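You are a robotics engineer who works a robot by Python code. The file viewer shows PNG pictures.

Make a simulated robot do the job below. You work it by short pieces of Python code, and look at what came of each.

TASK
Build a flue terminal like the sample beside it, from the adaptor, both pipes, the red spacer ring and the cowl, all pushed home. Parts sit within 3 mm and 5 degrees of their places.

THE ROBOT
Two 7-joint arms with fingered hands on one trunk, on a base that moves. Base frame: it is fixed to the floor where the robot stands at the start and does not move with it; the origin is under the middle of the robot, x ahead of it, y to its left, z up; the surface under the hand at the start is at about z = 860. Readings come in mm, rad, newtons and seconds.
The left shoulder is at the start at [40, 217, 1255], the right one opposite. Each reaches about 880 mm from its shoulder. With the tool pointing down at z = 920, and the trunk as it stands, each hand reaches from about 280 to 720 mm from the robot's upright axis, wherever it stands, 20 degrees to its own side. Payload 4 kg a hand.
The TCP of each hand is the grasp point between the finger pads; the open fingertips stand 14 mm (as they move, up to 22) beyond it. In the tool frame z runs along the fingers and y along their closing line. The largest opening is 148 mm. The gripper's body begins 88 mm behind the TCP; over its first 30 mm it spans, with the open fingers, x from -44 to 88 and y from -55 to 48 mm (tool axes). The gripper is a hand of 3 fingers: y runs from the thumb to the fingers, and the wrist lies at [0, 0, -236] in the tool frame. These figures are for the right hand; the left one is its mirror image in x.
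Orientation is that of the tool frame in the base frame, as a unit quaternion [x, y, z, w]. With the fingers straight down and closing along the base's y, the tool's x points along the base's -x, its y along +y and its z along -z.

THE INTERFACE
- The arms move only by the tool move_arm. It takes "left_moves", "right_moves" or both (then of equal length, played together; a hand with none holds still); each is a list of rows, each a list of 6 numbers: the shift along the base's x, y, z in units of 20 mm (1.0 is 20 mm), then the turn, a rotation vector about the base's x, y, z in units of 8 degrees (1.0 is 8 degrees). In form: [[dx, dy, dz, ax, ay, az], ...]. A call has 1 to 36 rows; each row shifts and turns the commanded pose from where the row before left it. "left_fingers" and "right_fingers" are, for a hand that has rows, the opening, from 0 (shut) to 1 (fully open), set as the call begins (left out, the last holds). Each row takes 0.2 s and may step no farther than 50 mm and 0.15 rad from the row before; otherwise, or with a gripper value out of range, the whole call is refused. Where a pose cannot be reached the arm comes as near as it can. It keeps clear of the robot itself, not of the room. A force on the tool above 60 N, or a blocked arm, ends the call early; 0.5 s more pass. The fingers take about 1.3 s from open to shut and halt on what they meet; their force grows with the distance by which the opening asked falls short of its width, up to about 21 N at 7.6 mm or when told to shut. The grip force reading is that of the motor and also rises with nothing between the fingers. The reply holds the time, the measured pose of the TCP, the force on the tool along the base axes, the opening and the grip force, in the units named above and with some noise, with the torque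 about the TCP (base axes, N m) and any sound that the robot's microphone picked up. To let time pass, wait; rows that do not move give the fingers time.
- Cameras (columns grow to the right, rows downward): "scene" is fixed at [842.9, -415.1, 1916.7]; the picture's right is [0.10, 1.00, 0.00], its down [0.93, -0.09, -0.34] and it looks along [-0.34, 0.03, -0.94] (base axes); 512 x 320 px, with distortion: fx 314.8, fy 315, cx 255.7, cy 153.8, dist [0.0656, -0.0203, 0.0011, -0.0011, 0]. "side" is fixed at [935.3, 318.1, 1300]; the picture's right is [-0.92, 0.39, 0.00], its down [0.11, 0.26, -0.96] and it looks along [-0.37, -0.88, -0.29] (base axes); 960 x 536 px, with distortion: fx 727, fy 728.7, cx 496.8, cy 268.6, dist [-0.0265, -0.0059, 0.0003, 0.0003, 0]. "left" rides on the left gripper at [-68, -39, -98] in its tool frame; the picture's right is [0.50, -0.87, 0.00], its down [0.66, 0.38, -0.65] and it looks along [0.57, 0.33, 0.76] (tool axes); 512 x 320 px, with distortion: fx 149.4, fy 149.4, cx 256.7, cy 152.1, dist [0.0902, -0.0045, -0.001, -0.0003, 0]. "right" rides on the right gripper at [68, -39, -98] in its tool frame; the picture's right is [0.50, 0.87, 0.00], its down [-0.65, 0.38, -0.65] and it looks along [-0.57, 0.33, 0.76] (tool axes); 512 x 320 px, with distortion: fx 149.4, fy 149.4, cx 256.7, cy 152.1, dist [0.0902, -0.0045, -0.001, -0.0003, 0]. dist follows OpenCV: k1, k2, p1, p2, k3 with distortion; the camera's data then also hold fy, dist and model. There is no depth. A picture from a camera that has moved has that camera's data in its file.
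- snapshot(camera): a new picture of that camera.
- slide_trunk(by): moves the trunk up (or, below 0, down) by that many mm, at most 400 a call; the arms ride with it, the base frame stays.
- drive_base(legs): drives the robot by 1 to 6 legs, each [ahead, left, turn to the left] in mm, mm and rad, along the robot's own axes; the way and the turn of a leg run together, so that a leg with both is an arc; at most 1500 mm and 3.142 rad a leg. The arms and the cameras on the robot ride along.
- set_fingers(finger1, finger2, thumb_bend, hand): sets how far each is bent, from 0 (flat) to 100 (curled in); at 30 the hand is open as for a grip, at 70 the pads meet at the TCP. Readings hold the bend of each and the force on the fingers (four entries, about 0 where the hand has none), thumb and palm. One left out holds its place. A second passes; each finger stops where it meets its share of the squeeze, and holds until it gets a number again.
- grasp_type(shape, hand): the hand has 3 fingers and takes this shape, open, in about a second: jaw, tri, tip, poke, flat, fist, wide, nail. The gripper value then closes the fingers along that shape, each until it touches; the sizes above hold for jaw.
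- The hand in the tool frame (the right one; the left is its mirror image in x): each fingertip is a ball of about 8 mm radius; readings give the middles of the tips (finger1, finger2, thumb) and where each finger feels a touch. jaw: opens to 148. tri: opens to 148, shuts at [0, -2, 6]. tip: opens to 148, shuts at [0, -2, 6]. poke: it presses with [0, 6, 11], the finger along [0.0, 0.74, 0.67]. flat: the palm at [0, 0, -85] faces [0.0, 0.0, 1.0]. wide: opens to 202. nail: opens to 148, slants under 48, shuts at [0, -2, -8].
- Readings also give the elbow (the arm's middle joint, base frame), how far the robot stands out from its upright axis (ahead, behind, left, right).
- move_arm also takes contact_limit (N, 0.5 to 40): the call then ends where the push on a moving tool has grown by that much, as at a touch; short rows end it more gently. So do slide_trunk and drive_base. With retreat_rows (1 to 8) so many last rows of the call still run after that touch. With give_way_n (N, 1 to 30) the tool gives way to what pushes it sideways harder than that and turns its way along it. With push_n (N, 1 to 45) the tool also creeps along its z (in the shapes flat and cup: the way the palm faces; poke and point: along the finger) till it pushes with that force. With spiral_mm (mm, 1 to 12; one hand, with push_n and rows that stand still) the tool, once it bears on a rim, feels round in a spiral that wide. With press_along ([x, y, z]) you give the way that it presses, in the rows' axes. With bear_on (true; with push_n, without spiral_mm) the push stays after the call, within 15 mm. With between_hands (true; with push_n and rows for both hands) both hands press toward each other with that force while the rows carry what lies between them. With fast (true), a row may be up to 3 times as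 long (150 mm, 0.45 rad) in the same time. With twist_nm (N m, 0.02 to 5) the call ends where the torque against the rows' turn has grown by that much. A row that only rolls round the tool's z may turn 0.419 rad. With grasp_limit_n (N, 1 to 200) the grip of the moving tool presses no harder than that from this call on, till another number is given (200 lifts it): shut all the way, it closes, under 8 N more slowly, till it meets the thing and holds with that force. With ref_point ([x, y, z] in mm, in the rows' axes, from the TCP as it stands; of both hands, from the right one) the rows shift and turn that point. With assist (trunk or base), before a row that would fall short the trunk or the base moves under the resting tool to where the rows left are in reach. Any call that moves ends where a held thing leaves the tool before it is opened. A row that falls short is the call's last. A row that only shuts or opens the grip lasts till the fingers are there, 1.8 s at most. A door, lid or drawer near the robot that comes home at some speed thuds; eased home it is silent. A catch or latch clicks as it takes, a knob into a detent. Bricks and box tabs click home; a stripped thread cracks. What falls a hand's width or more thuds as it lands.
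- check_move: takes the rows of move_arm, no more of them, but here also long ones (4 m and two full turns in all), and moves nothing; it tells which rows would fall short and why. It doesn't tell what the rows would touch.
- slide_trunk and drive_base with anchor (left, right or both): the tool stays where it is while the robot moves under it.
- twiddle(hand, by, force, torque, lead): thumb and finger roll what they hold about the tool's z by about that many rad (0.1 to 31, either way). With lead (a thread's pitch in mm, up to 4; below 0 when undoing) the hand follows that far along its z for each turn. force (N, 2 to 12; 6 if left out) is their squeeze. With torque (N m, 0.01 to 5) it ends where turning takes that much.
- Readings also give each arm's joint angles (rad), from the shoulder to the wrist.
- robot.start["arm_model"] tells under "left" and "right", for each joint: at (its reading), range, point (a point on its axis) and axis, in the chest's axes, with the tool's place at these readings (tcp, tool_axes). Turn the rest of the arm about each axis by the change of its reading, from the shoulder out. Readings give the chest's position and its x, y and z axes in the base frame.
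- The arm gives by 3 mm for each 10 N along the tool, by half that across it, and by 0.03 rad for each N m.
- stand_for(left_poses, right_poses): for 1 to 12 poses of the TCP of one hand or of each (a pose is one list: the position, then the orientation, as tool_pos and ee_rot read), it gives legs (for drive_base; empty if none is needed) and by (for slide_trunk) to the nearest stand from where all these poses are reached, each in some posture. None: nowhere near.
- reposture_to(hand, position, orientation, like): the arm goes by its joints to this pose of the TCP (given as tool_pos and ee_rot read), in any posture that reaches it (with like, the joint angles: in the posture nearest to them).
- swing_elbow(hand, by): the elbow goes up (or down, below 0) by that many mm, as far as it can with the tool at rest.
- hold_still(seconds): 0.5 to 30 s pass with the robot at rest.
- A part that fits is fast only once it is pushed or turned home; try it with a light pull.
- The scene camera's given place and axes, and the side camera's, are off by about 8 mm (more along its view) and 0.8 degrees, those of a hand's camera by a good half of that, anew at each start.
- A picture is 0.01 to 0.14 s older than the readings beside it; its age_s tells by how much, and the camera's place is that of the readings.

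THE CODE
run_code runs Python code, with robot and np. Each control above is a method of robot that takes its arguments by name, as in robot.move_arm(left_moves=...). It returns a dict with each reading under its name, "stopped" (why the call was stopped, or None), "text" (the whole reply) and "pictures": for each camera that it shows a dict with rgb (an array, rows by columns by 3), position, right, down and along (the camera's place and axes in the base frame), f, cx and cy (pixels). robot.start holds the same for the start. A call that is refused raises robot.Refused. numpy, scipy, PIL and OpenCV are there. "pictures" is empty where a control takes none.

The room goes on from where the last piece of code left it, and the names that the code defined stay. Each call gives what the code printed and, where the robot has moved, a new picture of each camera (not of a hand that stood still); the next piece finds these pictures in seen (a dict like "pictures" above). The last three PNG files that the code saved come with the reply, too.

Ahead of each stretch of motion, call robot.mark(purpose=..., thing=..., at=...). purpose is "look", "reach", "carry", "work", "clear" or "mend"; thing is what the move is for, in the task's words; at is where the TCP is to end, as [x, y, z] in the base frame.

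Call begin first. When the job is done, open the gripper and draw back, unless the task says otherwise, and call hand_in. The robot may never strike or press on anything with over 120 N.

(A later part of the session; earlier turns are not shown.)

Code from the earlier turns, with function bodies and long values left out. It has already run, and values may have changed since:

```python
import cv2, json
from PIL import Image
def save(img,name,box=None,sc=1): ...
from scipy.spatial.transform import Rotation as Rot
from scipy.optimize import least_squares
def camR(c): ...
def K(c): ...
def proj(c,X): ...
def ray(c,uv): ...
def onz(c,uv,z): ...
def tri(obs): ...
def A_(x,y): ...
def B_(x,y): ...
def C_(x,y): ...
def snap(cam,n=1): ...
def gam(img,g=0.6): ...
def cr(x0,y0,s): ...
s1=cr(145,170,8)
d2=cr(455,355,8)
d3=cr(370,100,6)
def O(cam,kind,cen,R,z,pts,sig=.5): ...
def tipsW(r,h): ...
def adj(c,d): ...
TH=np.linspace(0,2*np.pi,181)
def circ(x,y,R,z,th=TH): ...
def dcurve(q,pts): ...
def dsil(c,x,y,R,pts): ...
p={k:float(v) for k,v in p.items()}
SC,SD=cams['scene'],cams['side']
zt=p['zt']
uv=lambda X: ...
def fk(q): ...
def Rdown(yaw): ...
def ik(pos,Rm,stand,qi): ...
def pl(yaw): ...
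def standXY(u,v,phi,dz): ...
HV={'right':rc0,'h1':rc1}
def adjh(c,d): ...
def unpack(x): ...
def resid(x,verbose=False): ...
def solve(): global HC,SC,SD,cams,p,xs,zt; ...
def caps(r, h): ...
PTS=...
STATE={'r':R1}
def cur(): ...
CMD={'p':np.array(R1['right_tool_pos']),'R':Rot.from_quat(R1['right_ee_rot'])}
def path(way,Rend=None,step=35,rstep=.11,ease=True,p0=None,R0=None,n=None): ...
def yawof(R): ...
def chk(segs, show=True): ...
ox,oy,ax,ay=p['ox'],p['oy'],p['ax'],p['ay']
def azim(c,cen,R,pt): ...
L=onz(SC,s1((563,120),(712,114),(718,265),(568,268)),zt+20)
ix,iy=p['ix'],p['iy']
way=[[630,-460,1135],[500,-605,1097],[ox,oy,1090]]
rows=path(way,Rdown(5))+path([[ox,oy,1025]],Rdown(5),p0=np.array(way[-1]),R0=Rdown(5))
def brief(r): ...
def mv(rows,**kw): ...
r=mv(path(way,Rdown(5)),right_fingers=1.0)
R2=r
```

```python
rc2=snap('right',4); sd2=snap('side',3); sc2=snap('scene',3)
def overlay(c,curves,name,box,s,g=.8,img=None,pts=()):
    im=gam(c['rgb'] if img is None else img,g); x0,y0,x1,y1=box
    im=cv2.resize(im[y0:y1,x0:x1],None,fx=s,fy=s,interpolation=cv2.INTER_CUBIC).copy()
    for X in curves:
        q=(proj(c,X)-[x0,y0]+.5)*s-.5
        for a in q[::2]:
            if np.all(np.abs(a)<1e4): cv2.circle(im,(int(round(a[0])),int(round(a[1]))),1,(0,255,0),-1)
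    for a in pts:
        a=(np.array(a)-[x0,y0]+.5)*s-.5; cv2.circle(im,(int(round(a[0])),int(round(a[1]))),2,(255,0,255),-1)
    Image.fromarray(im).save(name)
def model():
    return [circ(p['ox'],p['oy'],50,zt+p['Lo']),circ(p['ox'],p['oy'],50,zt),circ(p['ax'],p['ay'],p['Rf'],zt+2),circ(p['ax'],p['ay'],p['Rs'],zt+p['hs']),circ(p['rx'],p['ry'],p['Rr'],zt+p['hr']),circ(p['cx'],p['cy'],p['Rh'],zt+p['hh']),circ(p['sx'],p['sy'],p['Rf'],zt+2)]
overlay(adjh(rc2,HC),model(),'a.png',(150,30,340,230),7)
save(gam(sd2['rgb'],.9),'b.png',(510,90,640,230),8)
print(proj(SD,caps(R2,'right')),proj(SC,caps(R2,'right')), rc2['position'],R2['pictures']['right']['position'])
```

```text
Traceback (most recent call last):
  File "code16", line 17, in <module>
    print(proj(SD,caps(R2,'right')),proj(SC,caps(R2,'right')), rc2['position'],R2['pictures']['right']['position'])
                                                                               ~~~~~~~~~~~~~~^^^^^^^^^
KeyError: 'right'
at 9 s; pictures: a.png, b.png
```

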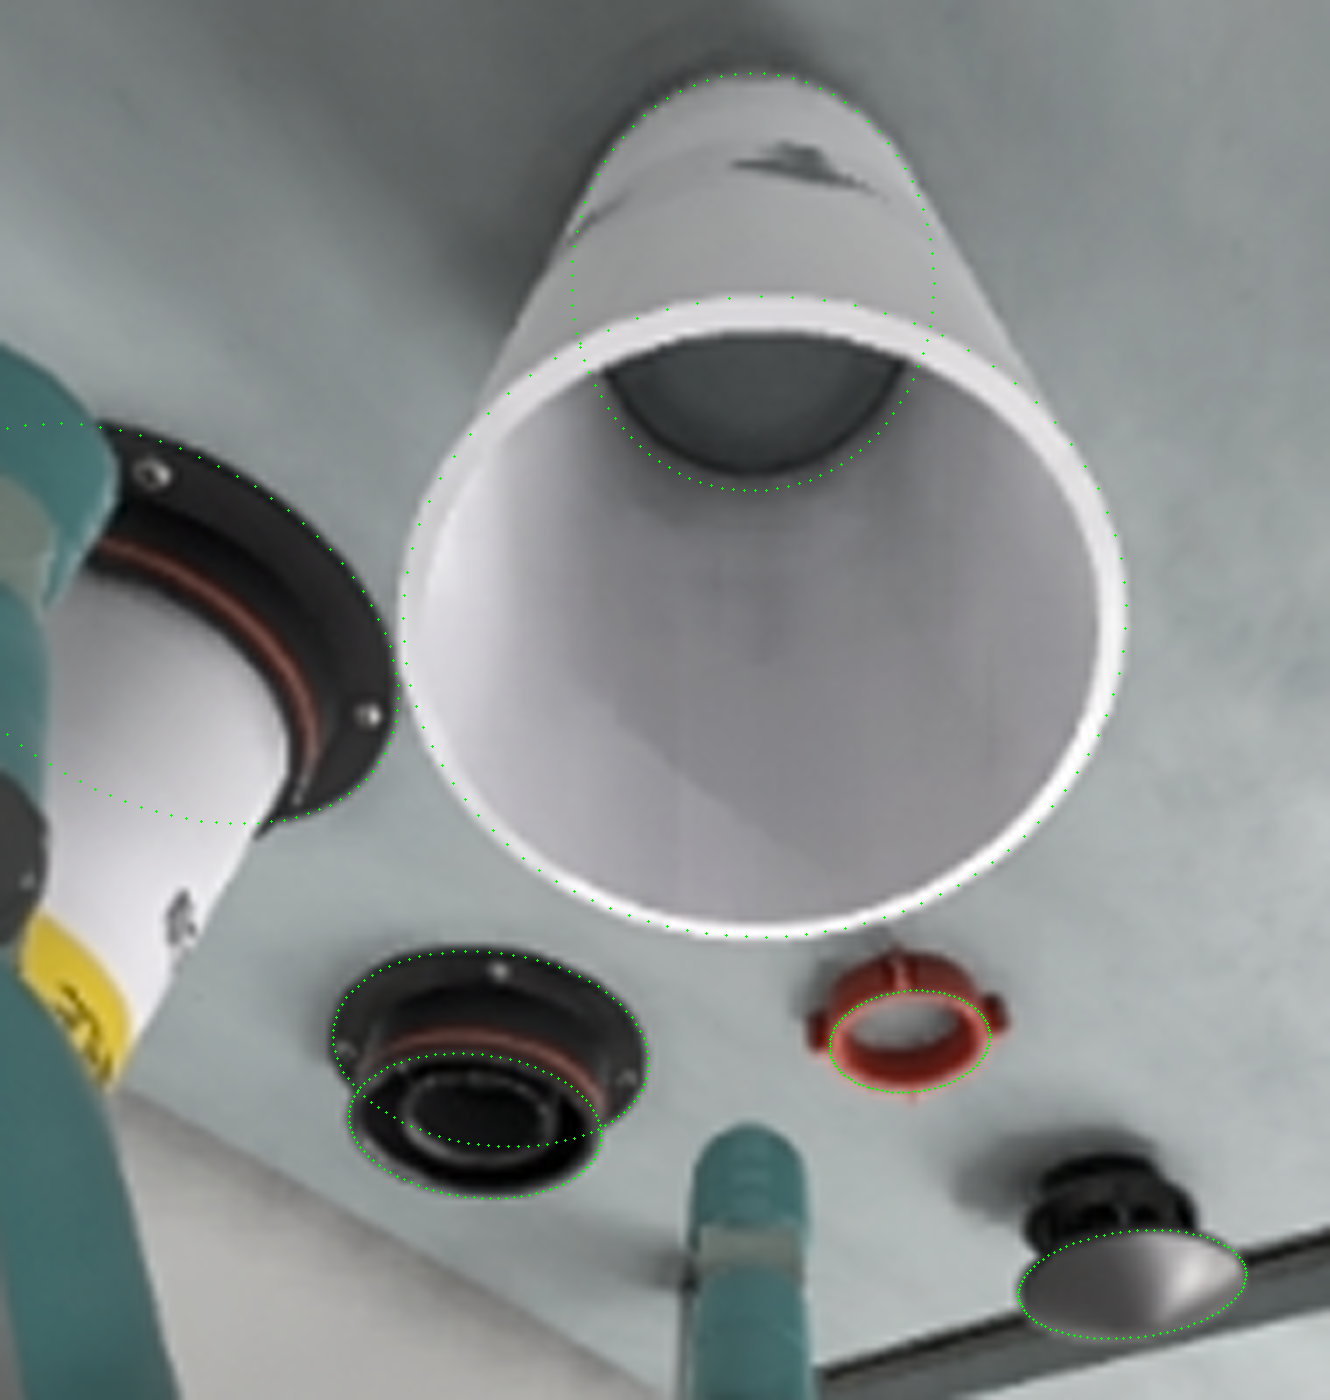

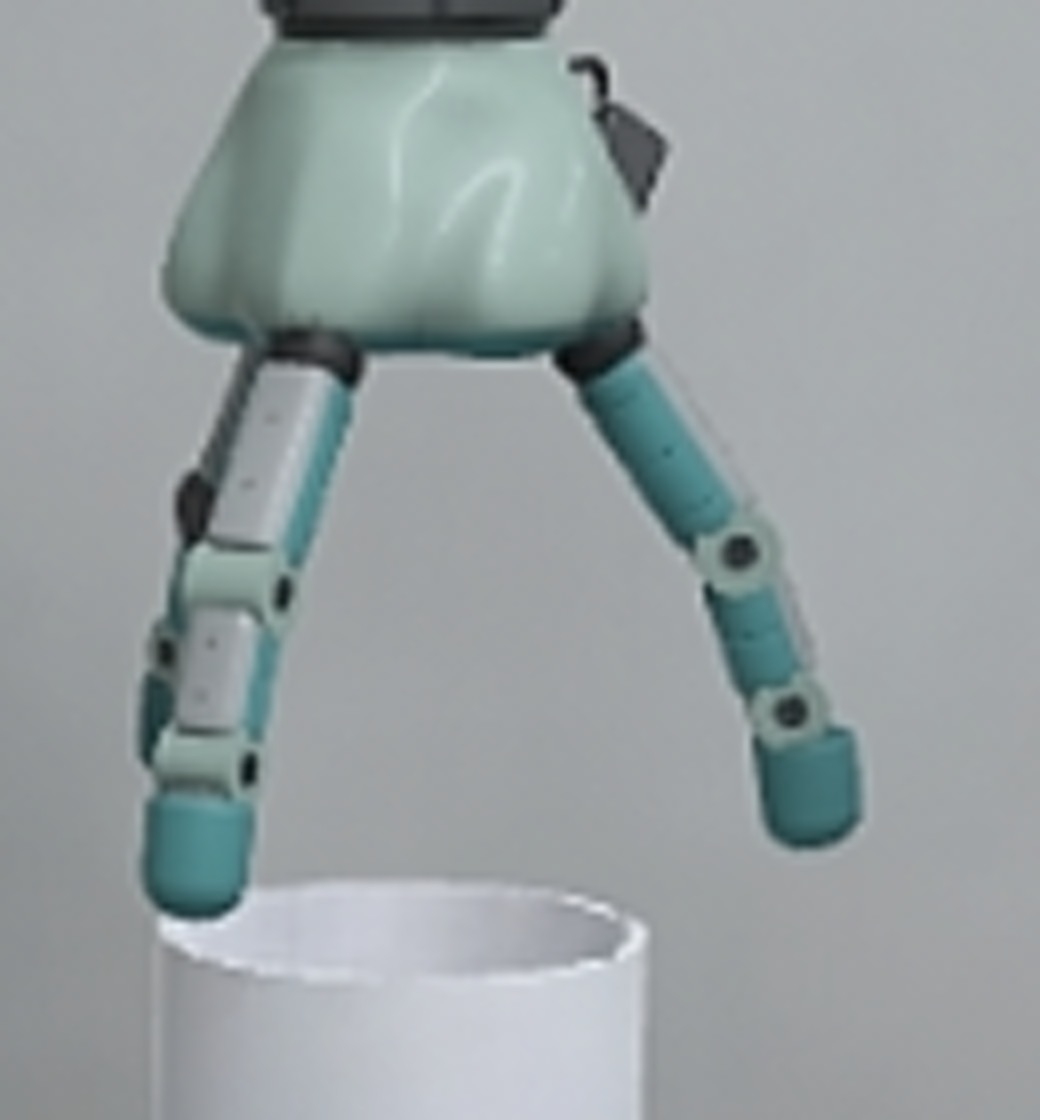

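```python
HV['h2']=rc2; f1=cr(150,30,7); f2=cr(510,90,8)
O('h2','cir','o','Ro','zt+Lo',f1((399,620),(1128,620),(760,294),(762,940),(500,826),(1040,810),(1030,400),(500,397)),.35)
O('h2','sil','o','Ro',None,f1((575,215),(945,238),(510,340),(1000,335)),.4)
O('h2','scr','s','Rscr','ths',f1((152,474),(368,714)),.35)
O('h2','scr','a','Rscr','tha',f1((499,971),(345,1051),(629,1077)),.35)
O('h2','cir','a','Rf','zt',f1((470,946),(331,1025),(649,1055)),.4)
O('h2','cir','a','Rs','zt+hs',f1((490,1198),(350,1115),(601,1135)),.4)
O('h2','cir','r','Rr','zt+hr',f1((829,1045),(992,1035),(905,1094),(915,990)),.4)
O('h2','cir','c','Rh','zt+hh',f1((1018,1295),(1247,1275)),.4)
TR2=caps(R2,'right'); PTS+=[('side',TR2[0],f2((811,849-45))[0],.7),('side',TR2[1],f2((197,920-48))[0],.7)]
solve()
def sync():
    r=STATE['r']; CMD['p']=np.array(r['right_tool_pos']); CMD['R']=Rot.from_quat(r['right_ee_rot'])
sync()
ZG_O=zt+p['Lo']-22
r=mv(path([[p['ox'],p['oy'],ZG_O]],Rdown(5),step=20),right_fingers=0.9)
```

```text
side cir a Rf zt [ 0.25  0.39  0.97 -0.85]
side cir r Rri zt+hr [ 0.19  0.05 -0.83 -0.24]
scene cir r Rr zt+hr [ 0.63  0.25 -0.22  1.02]
right cir r Rr zt+hr [-0.02  1.91  0.17]
right sil i Ri None [-0.12 -0.49  0.01 -0.84]
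h1 cir c Rh zt+hh [ 0.25 -0.08  0.23  0.15 -1.1  -0.29]
h2 cir o Ro zt+Lo [ 0.24  0.89  0.09  0.74 -1.21 -0.45 -0.2  -0.05]
side tip [ 522.87   13.67 1162.1 ] [0.4  2.99]
side tip [ 451.18 -111.39 1162.53] [1.34 1.71]
scene tip [ 522.87   13.67 1162.1 ] [-1.05 -0.39]
side tip [ 458.34 -665.28 1080.51] [-0.13  1.44]
zt 860.6(1.1), ax 729.5(0.8), ay -625.4(1.3), sx 591.0(0.9), sy -813.4(1.5), ix 843.3(0.6), iy -407.8(1.1), ox 388.3(1.0), oy -712.4(1.3), rx 588.7(0.8), ry -484.0(1.2), cx 642.6(0.7), cy -295.8(0.9), Rf 74.6(0.3), hf 4.4(0.8), Rs 55.7(0.4), hs 43.1(0.6), hred 34.9(0.6), Ris 35.7(0.5), his 38.2(0.8), Ri 29.9(0.2), Li 279.2(0.7), Rii 26.3(0.3), Ro 50.0(0.2), Lo 196.4(0.8), Rr 36.0(0.4), Rri 30.1(0.5), hr 22.7(0.6), Rh 55.9(0.2), hh 56.6(0.8), hh0 53.6(0.6), Rp 45.8(0.3), hp 19.3(0.7), Rc 34.8(0.4), Rb 33.6(0.6), hb 193.3(1.0), s_o 203.1(0.9), s_r 222.5(1.0), s_c 265.7(0.9), s_h 320.0(30.0), Rscr 66.3(0.4), tha 0.4(0.0), ths 1.9(0.0), hscr 6.2(0.7)
[[ -5.95  -4.86 -16.4    1.08   0.32   1.07]
 [  5.91   2.21   2.28   0.17  -0.17  -0.27]
 [  0.34  -3.22  -1.82   0.34  -0.18  -0.02]
 [  0.02  -0.12  -0.05  -0.02  -0.01  -0.01]
 [ -0.03   0.11  -0.05   0.04  -0.01   0.02]
 [  0.02  -0.07   0.04  -0.     0.    -0.01]]
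stopped None | t 10.7 pos [387.7, -712.0, 1036.7] yaw 5.0 ztilt(mrad) [1.9 2.1] F [-0.5, -0.5, 0.3] M [-0.04, 0.02, 0.0] gap 130.5 gripF 0.1
   q [0.62, 2.449, -2.046, 2.002, -0.913, 0.454, 0.749] elbow [291.6, -620.7, 1524.8] chest [149.4, -159.7, 1315.1] ff [0.0, 0.1, 0.0, 0.0, 0.0, 0.1] tips [[63.9, 37.7, 6.4], [-64.9, 36.8, 6.2], [-0.7, -75.0, 5.9]]
   >> right joints allow a turn about the tool's z of: [4.189, -4.014]
at 11 s; pictures: scene, right, side
```

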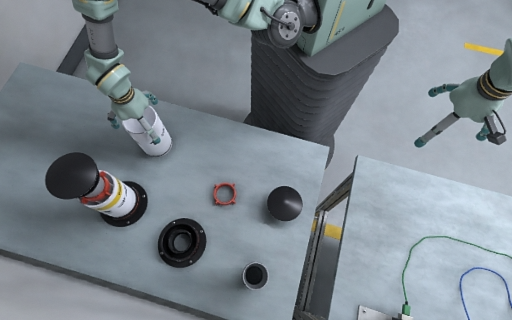

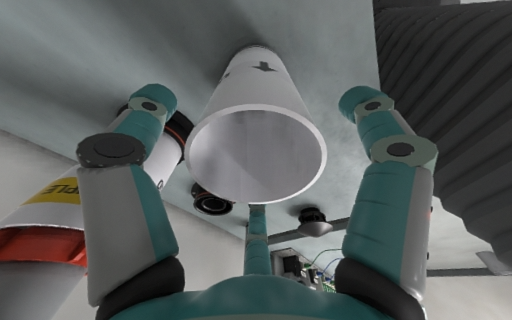

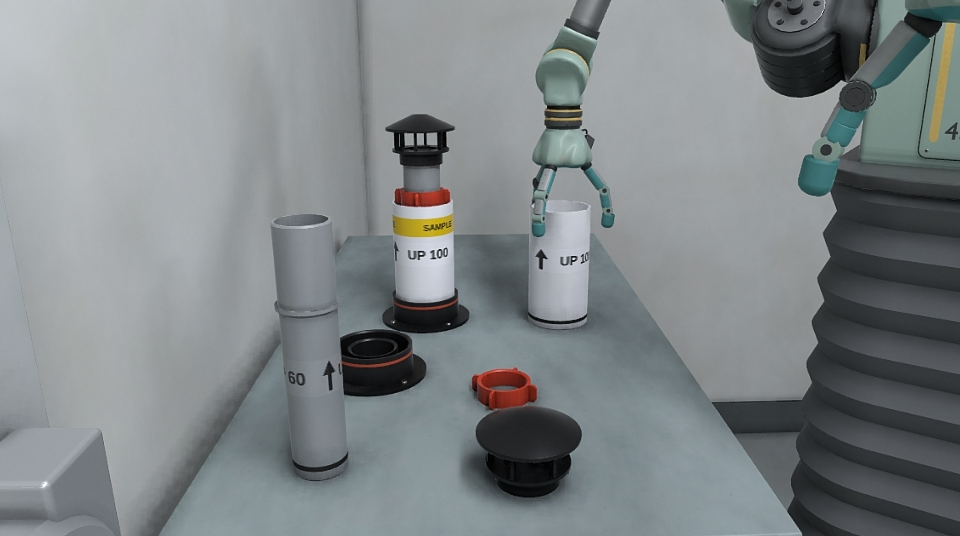

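```python
r=mv([[0]*6],right_fingers=0.0); R3=r
rc3=snap('right',3); sd3=snap('side',3)
overlay(adjh(rc3,HC),model(),'a.png',(130,30,390,250),5)
overlay(dict(SD,rgb=sd3['rgb']),model(),'b.png',(500,120,640,340),6)
```

```text
stopped None | t 13.0 pos [389.1, -712.2, 1035.2] yaw 5.0 ztilt(mrad) [1.9 2.1] F [-0.4, 0.5, 0.0] M [0.04, 0.01, 0.0] gap 91.8 gripF 21.0
   q [0.621, 2.449, -2.049, 2.0, -0.913, 0.454, 0.749] elbow [291.6, -620.7, 1524.8] chest [149.5, -159.7, 1315.1] ff [18.7, 18.7, 0.0, 0.0, 18.1, 0.1] tips [[45.9, 25.6, 5.0], [-46.7, 27.0, 5.8], [0.1, -56.3, 6.2]]
   >> right_mean force: [0.03, 0.13, 0.04]
   >> right_touch: [[42.4, 22.7, 6.4], [-42.7, 23.7, 6.2], [-0.3, -50.5, 5.4]]
   >> right joints allow a turn about the tool's z of: [4.189, -4.014]
at 13 s; pictures: scene, right, side, a.png, b.png
```

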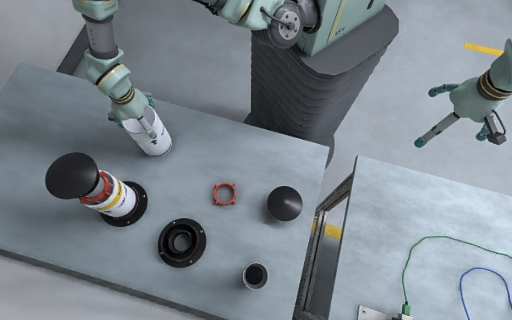

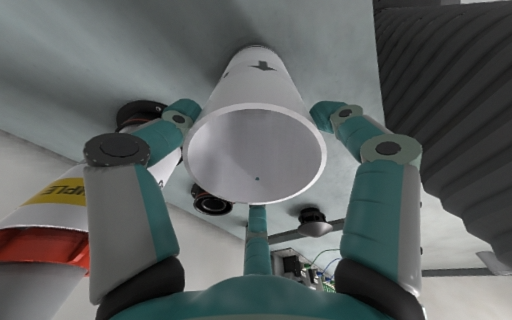

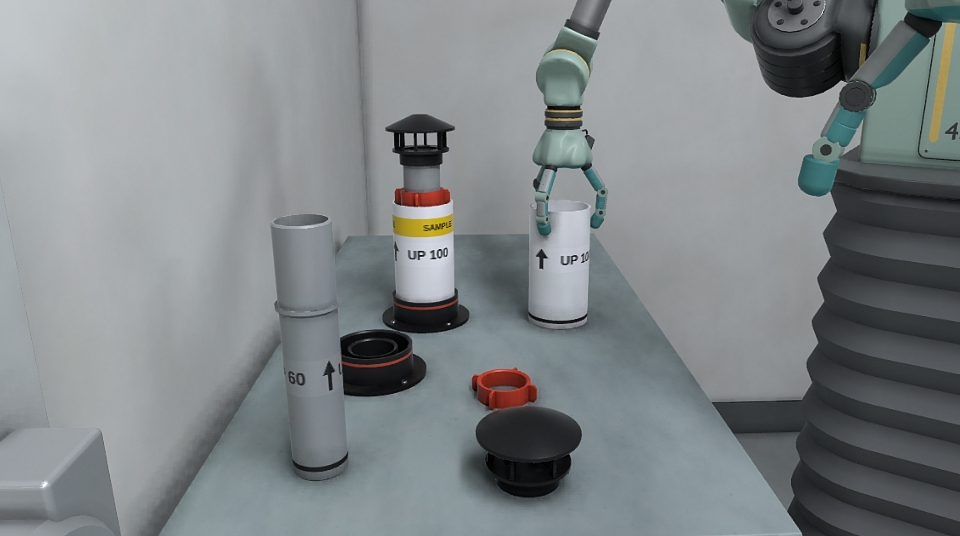

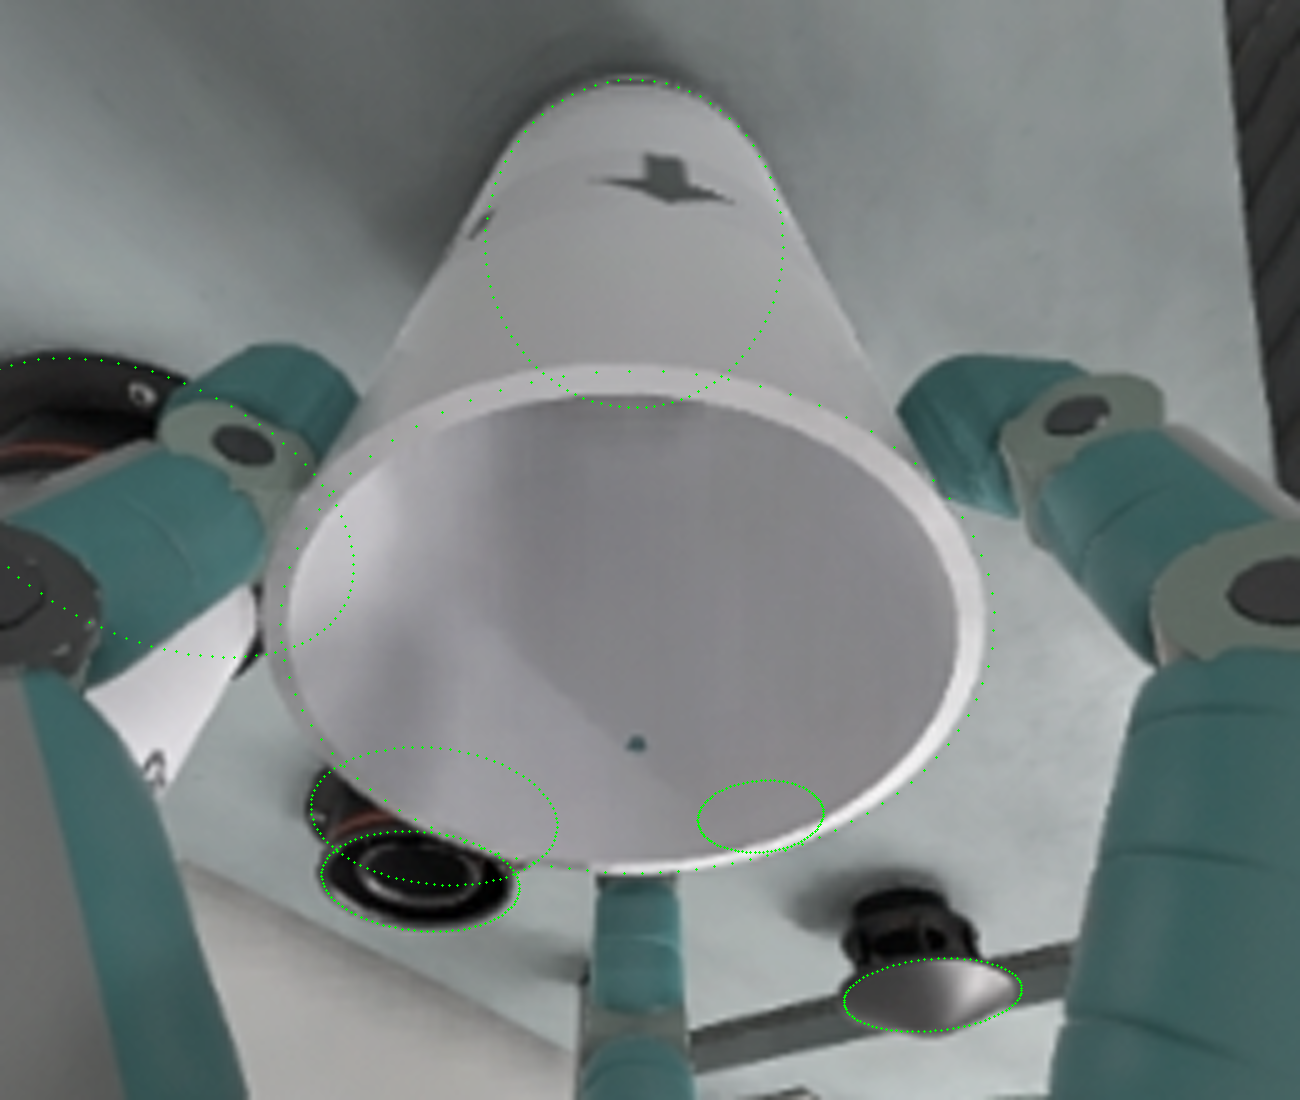

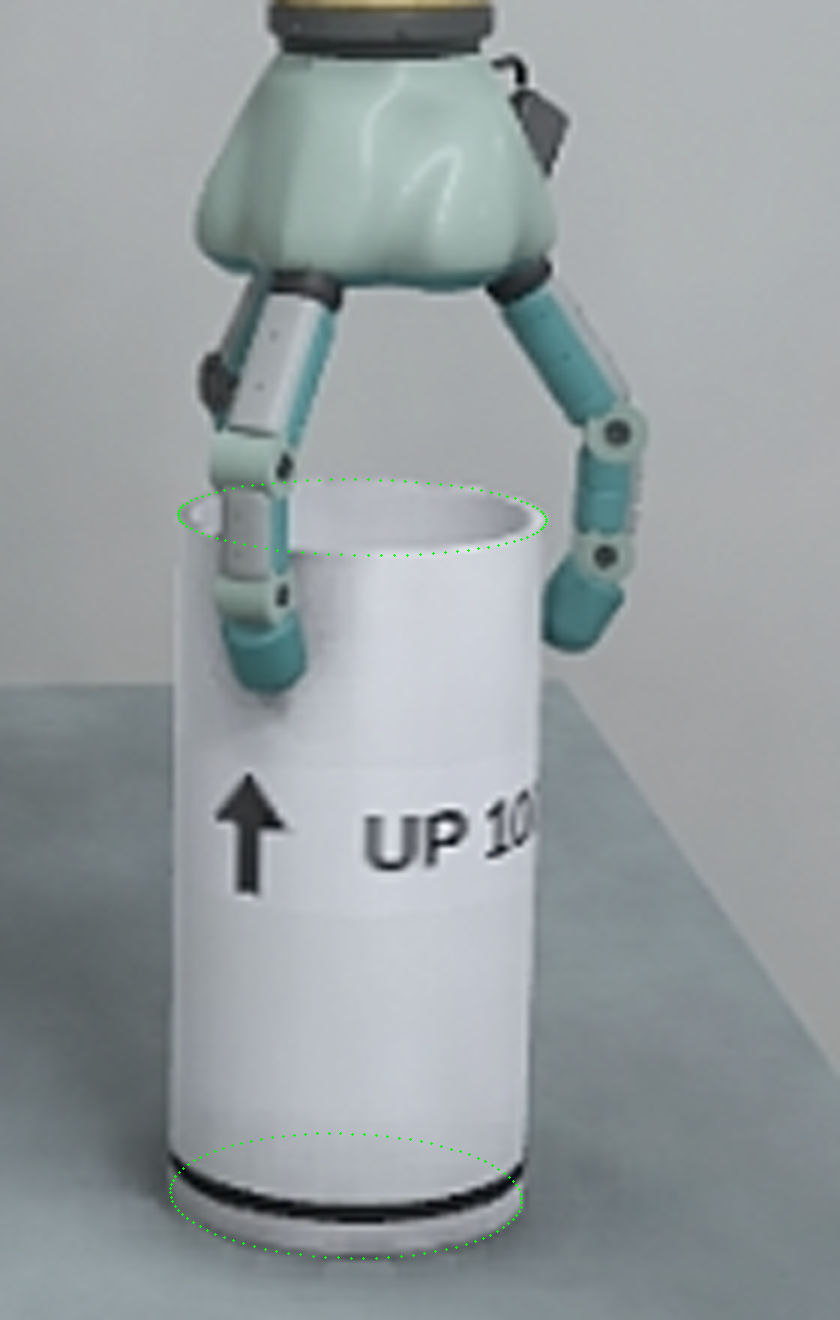

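```python
def snap(cam,n=1):
    ims=[];ps=[];Rs=[]
    for i in range(n):
        r=robot.snapshot(camera=cam); c=dict(r['pictures'][cam]); ims.append(c['rgb'].astype(np.float32)); ps.append(c['position']); Rs.append([c['right'],c['down'],c['along']])
    c['position']=np.mean(ps,0); c['right'],c['down'],c['along']=np.mean(Rs,0)
    c['f32']=np.mean(ims,0); c['rgb']=np.clip(c['f32']+.5,0,255).astype(np.uint8); c['name']=cam; c['spread']=np.std(ps,0); c['keys']=list(r.keys())
    return c
c=snap('right',5); print(c['spread'],c['keys'],c['position'])
LO_off=1035.6-zt
tgt=np.array([p['ax'],p['ay'],zt+p['hs']+12+LO_off]); Rt=Rdown(-17.4)
tgt[:2]-=(Rt.apply([-.4,-1.5,0]))[:2]
CMD['p']=np.array([388.4,-712.1,1035.6])
way=[[390,-711,1056],[440,-668,1078],[570,-605,1092],[660,-607,1094],tgt]
rows=path(way,Rt,step=30); print(len(rows),robot.check_move(right_moves=rows)['text'])
```

```text
[0. 0. 0.] ['stopped', 'text', 'taken', 'pictures'] [ 323.8 -758.6 1133.5]
16 every row is in reach
right fingertips at the last pose, as now bent (base frame): [[693.0, -585.0, 1086.0], [782.0, -612.0, 1086.0], [712.0, -677.0, 1086.0]]
at 13 s; pictures: scene, side
```

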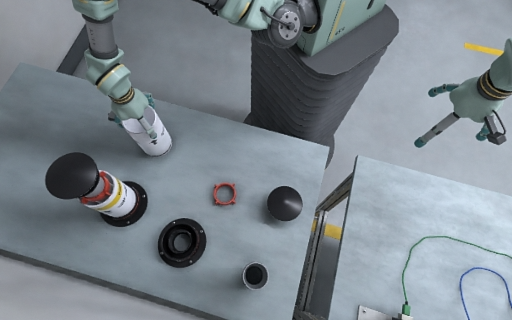

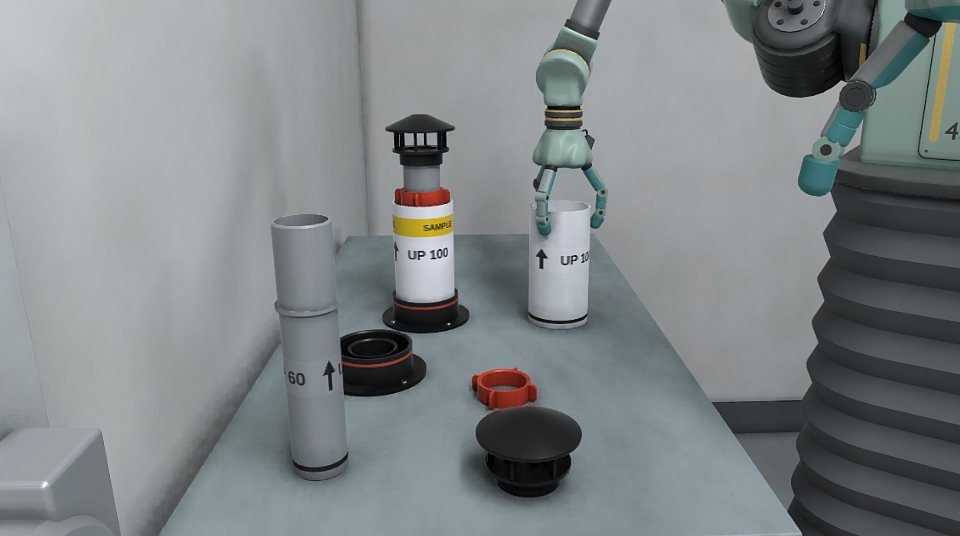

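```python
robot.mark(purpose='carry',thing='white outer pipe',at=[float(tgt[0]),float(tgt[1]),float(zt+6.6+LO_off)])
r=mv(rows); R4=r; print(tgt)
rc4=snap('right',3); sd4=snap('side',3); sc4=snap('scene',3)
def heldcurves(r,off,R,z0,z1):
    Rm=Rot.from_quat(r['right_ee_rot']); P0=np.array(r['right_tool_pos'])
    return [Rm.apply(circ(off[0],off[1],R,z))+P0 for z in (z0,z1)]
cv_=heldcurves(r,(-.4,-1.5),50,LO_off,LO_off-p['Lo'])+[circ(p['ax'],p['ay'],p['Rs'],zt+p['hs'])]
overlay(adjh(rc4,HC),cv_,'a.png',(170,15,350,215),6)
overlay(dict(SD,rgb=sd4['rgb']),cv_,'b.png',(310,150,450,410),5)
overlay(dict(SC,rgb=sc4['rgb']),cv_,'c.png',(110,190,230,300),9)
```

```text
stopped None | t 16.7 pos [729.8, -625.3, 1093.2] yaw -17.2 ztilt(mrad) [ 2.  -0.3] F [0.3, -0.7, -2.4] M [0.02, -0.02, 0.05] gap 92.0 gripF 20.8
   q [-0.237, 2.203, -0.906, 1.443, -0.668, 0.944, 1.307] elbow [519.1, -544.7, 1502.3] chest [151.1, -158.5, 1315.8] ff [18.0, 19.6, 0.1, 0.0, 19.0, 0.0] tips [[45.0, 26.3, 6.3], [-46.7, 27.0, 5.8], [0.1, -56.3, 6.2]]
   >> right_touch: [[42.4, 22.8, 5.5], [-43.4, 23.8, 5.9], [-0.1, -51.3, 5.8]]
   >> right joints allow a turn about the tool's z of: [2.793, -4.538]
[ 729.58 -623.83 1090.73]
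at 17 s; pictures: scene, right, side, a.png, b.png, c.png
```

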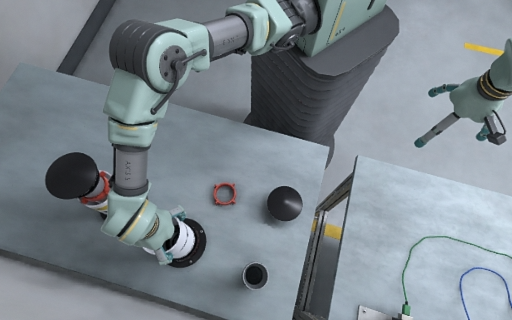

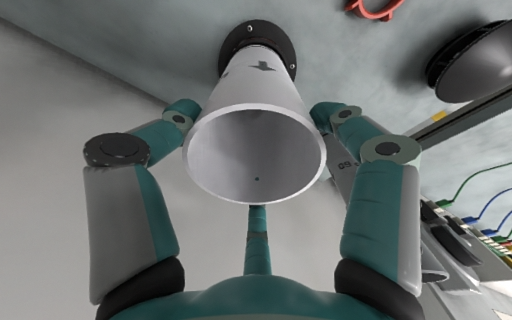

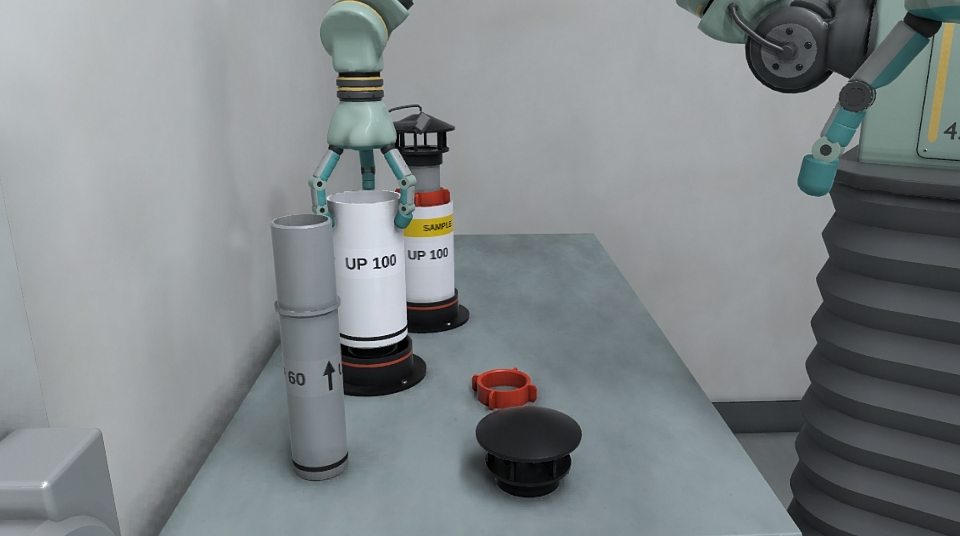

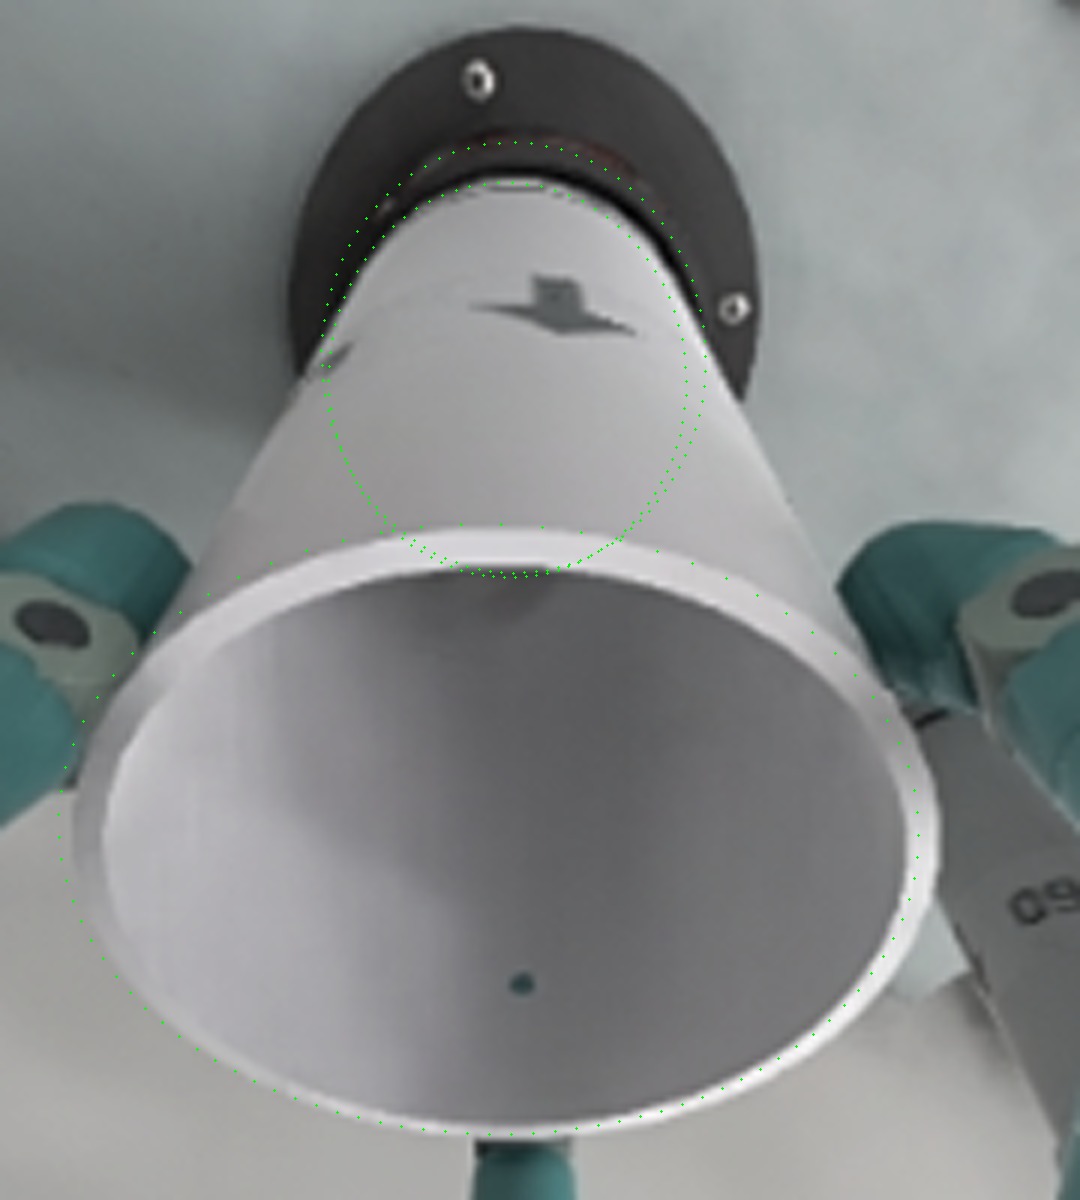

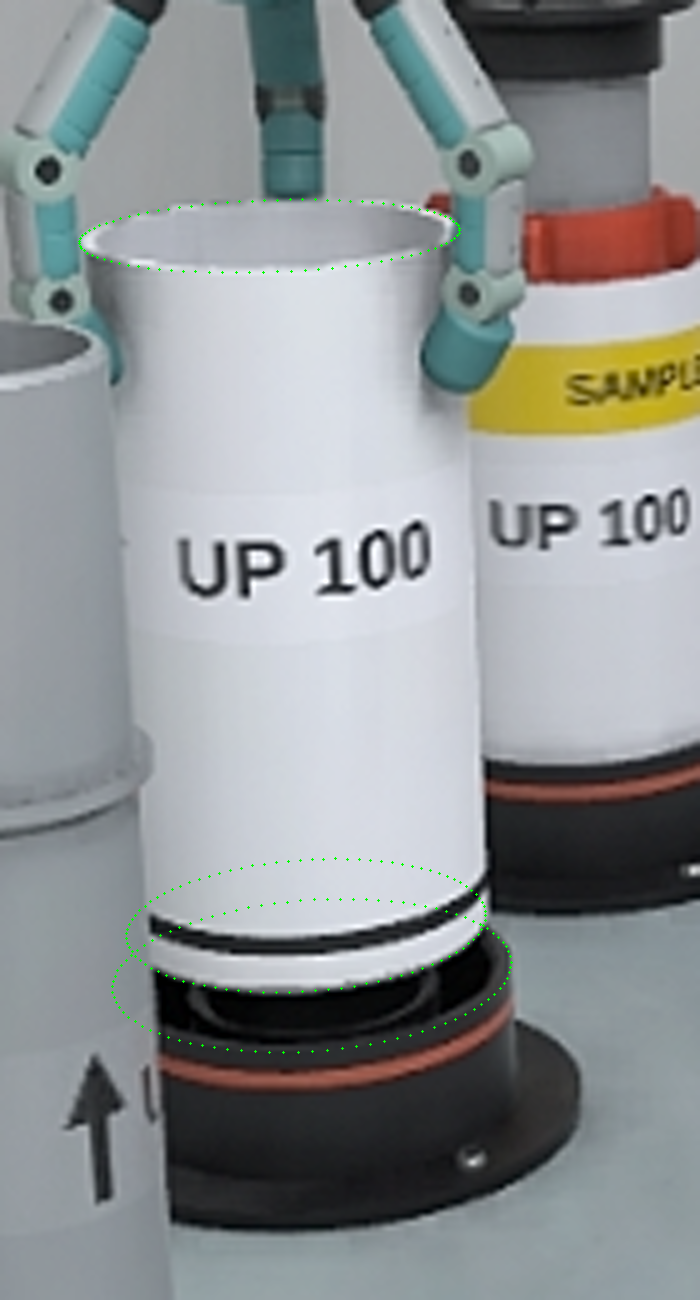

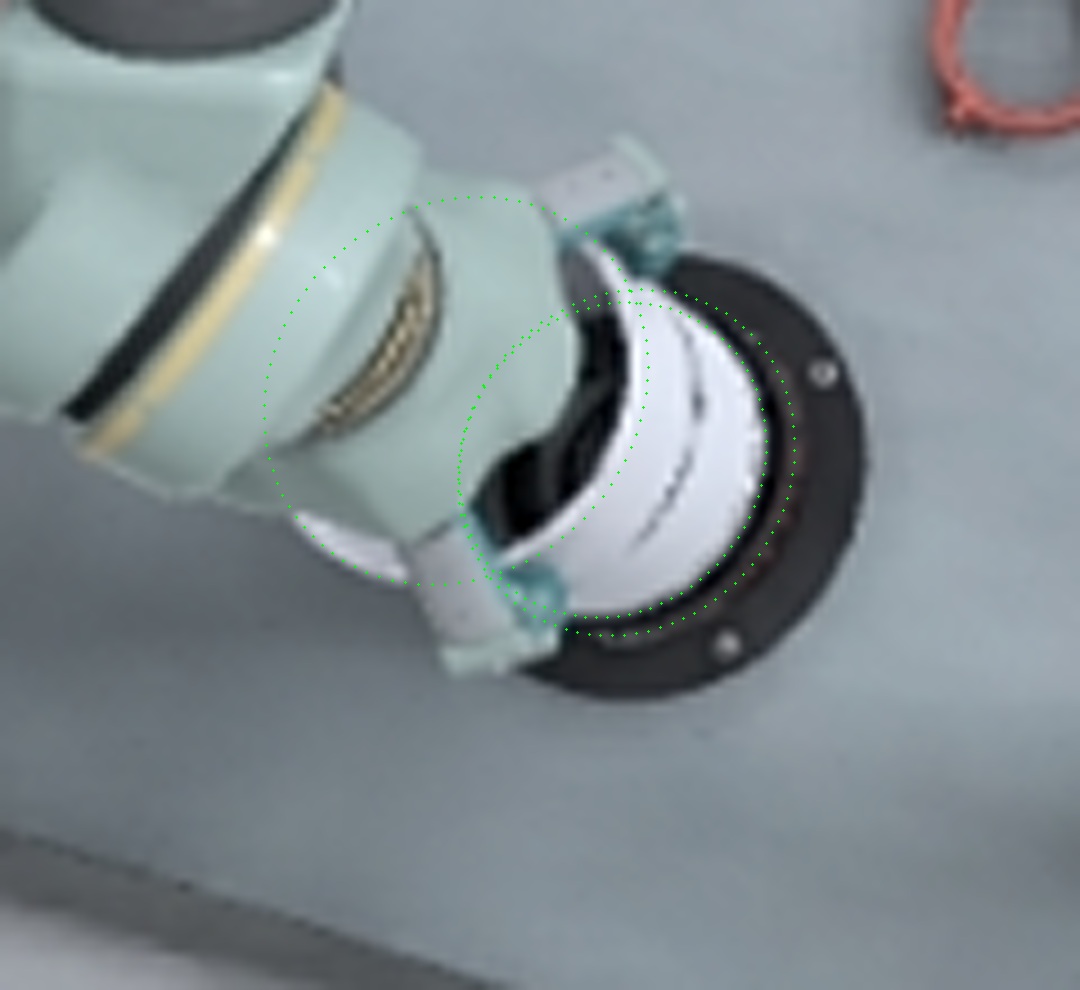

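```python
from scipy.ndimage import map_coordinates, gaussian_filter
def gray(c,w=(.3,.5,.2)): return (c['f32'] if 'f32' in c else c['rgb'].astype(np.float32))@np.array(w,np.float32)
def edges(img,q,nrm,pol=0,win=3.,thr=4):
    out=[]; s=np.arange(-win,win+.01,.1)
    for a,n in zip(q,nrm):
        t=np.array([-n[1],n[0]]); prof=0
        for k in (-1,0,1):
            xy=a+np.outer(s,n)+k*t*.7; prof=prof+map_coordinates(img,[xy[:,1],xy[:,0]],order=1,mode='nearest')/3
        g=np.gradient(gaussian_filter(prof,5,mode='nearest'),s); g=np.abs(g) if pol==0 else g*pol
        i=g.argmax()
        if g[i]>thr and 2<i<len(s)-3: out.append(a+s[i]*n)
    return np.array(out).reshape(-1,2)
def cedges(c,img,x,y,R,z,a0,a1,n=20,**kw):
    th=np.radians(np.linspace(a0,a1,n)); q=proj(c,circ(x,y,R,z,th)); t=proj(c,circ(x,y,R,z,th+.01))-q; o=proj(c,circ(x,y,R+.5,z,th))-q
    nr=np.c_[-t[:,1],t[:,0]]; nr/=np.linalg.norm(nr,axis=1)[:,None]; nr*=np.sign((nr*o).sum(1))[:,None]
    return edges(img,q,nr,**kw)
def sedges(c,img,x,y,R,z0,z1,side,n=12,**kw):
    w=c['position'][:2]-[x,y]; a=np.arctan2(w[1],w[0])+side*np.arccos(R/np.linalg.norm(w)); zz=np.linspace(z0,z1,n)
    X=np.c_[np.full(n,x+R*np.cos(a)),np.full(n,y+R*np.sin(a)),zz]; q=proj(c,X); t=proj(c,X+[0,0,1])-q; o=proj(c,X+[np.cos(a),np.sin(a),0])-q
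    nr=np.c_[-t[:,1],t[:,0]]; nr/=np.linalg.norm(nr,axis=1)[:,None]; nr*=np.sign((nr*o).sum(1))[:,None]
    return edges(img,q,nr,**kw)
def tcirc(b,tilt,R,h,th=TH):  # circle at height h along a tilted axis from base point b
    return Rot.from_rotvec([-tilt[1],tilt[0],0]).apply(circ(0,0,R,h,th))+b
def tsil(c,b,tilt,R,pts):
    a=np.array([tilt[0],tilt[1],1.]); a/=np.linalg.norm(a); d=ray(c,pts); n=np.cross(d,a); nn=np.linalg.norm(n,axis=1); n/=nn[:,None]; w=b-c['position']
    wp=w-a*(w@a); dist=np.linalg.norm(wp)/nn
    return (np.abs(n@w)-R)*c['f']/dist
H=adjh(rc4,HC); g=gray(rc4); gs=gray(sd4); gc=gray(sc4); ax,ay=p['ax'],p['ay']; zb=1093.2-LO_off
Efl=cedges(H,g,ax,ay,p['Rf'],zt+2,193-85,193+85,30,pol=1)
Et=cedges(H,g,ax,ay,47,zb+p['Lo'],0,350,36,pol=1,win=4.5)
Es=np.r_[sedges(H,g,ax,ay,50,zb+10,zb+130,1,pol=-1),sedges(H,g,ax,ay,50,zb+10,zb+130,-1,pol=-1)]
Eb=cedges(H,g,ax,ay,49.5,zb+2,193-45,193+45,10,pol=-1)
Ss=sedges(SD,gs,ax,ay,50,zb+25,zb+140,1,pol=-1); Sb=cedges(SD,gs,ax,ay,48.5,zb,40,130,10,pol=-1); Cb=cedges(SC,gc,ax,ay,50,zb+5,0,140,14,pol=-1,win=2)
overlay(H,[],'a.png',(170,15,350,215),6,pts=np.r_[Efl,Et,Es,Eb]); overlay(dict(SD,rgb=sd4['rgb']),[],'b.png',(310,150,450,410),5,pts=np.r_[Ss,Sb])
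fa=least_squares(lambda x:dcurve(proj(H,circ(x[0],x[1],p['Rf'],zt+2)),Efl),[ax,ay],loss='soft_l1',f_scale=.3); print('adaptor in hand cam',fa.x,fa.fun.std())
def fp(x,hand=True,fixed=False):
    b=x[:3];t=x[3:5]/1000; o=[]
    if hand: o+=[dcurve(proj(H,tcirc(b,t,x[5],p['Lo'])),Et),tsil(H,b,t,50,Es),dcurve(proj(H,tcirc(b,t,49.5,2)),Eb)]
    if fixed: o+=[tsil(SD,b,t,50,Ss),dcurve(proj(SD,tcirc(b,t,48.5,0)),Sb),dcurve(proj(SC,tcirc(b,t,50,5)),Cb)]
    return np.concatenate(o+[[(x[2]-zb)*.3,(x[5]-47)*.3,x[3]*.03,x[4]*.03]])
for hf_ in ((1,0),(0,1),(1,1)):
    f=least_squares(fp,[ax,ay,zb,0,0,47],args=hf_,loss='soft_l1',f_scale=.3); print(hf_,f.x,f.fun.std())
print('model',ax,ay)
```

```text
adaptor in hand cam [ 728.73 -622.25] 0.2546394966686919
(1, 0) [ 728.04 -624.88  919.07    6.22   -1.42   46.75] 0.26231874546667006
(0, 1) [ 729.5  -627.22  917.77   -2.97   -3.04   47.  ] 0.195829417923297
(1, 1) [ 728.51 -625.33  918.7     6.03    1.4    47.01] 0.39411574879210126
model 729.5115531456296 -625.3793985174373
at 17 s; pictures: a.png, b.png
```

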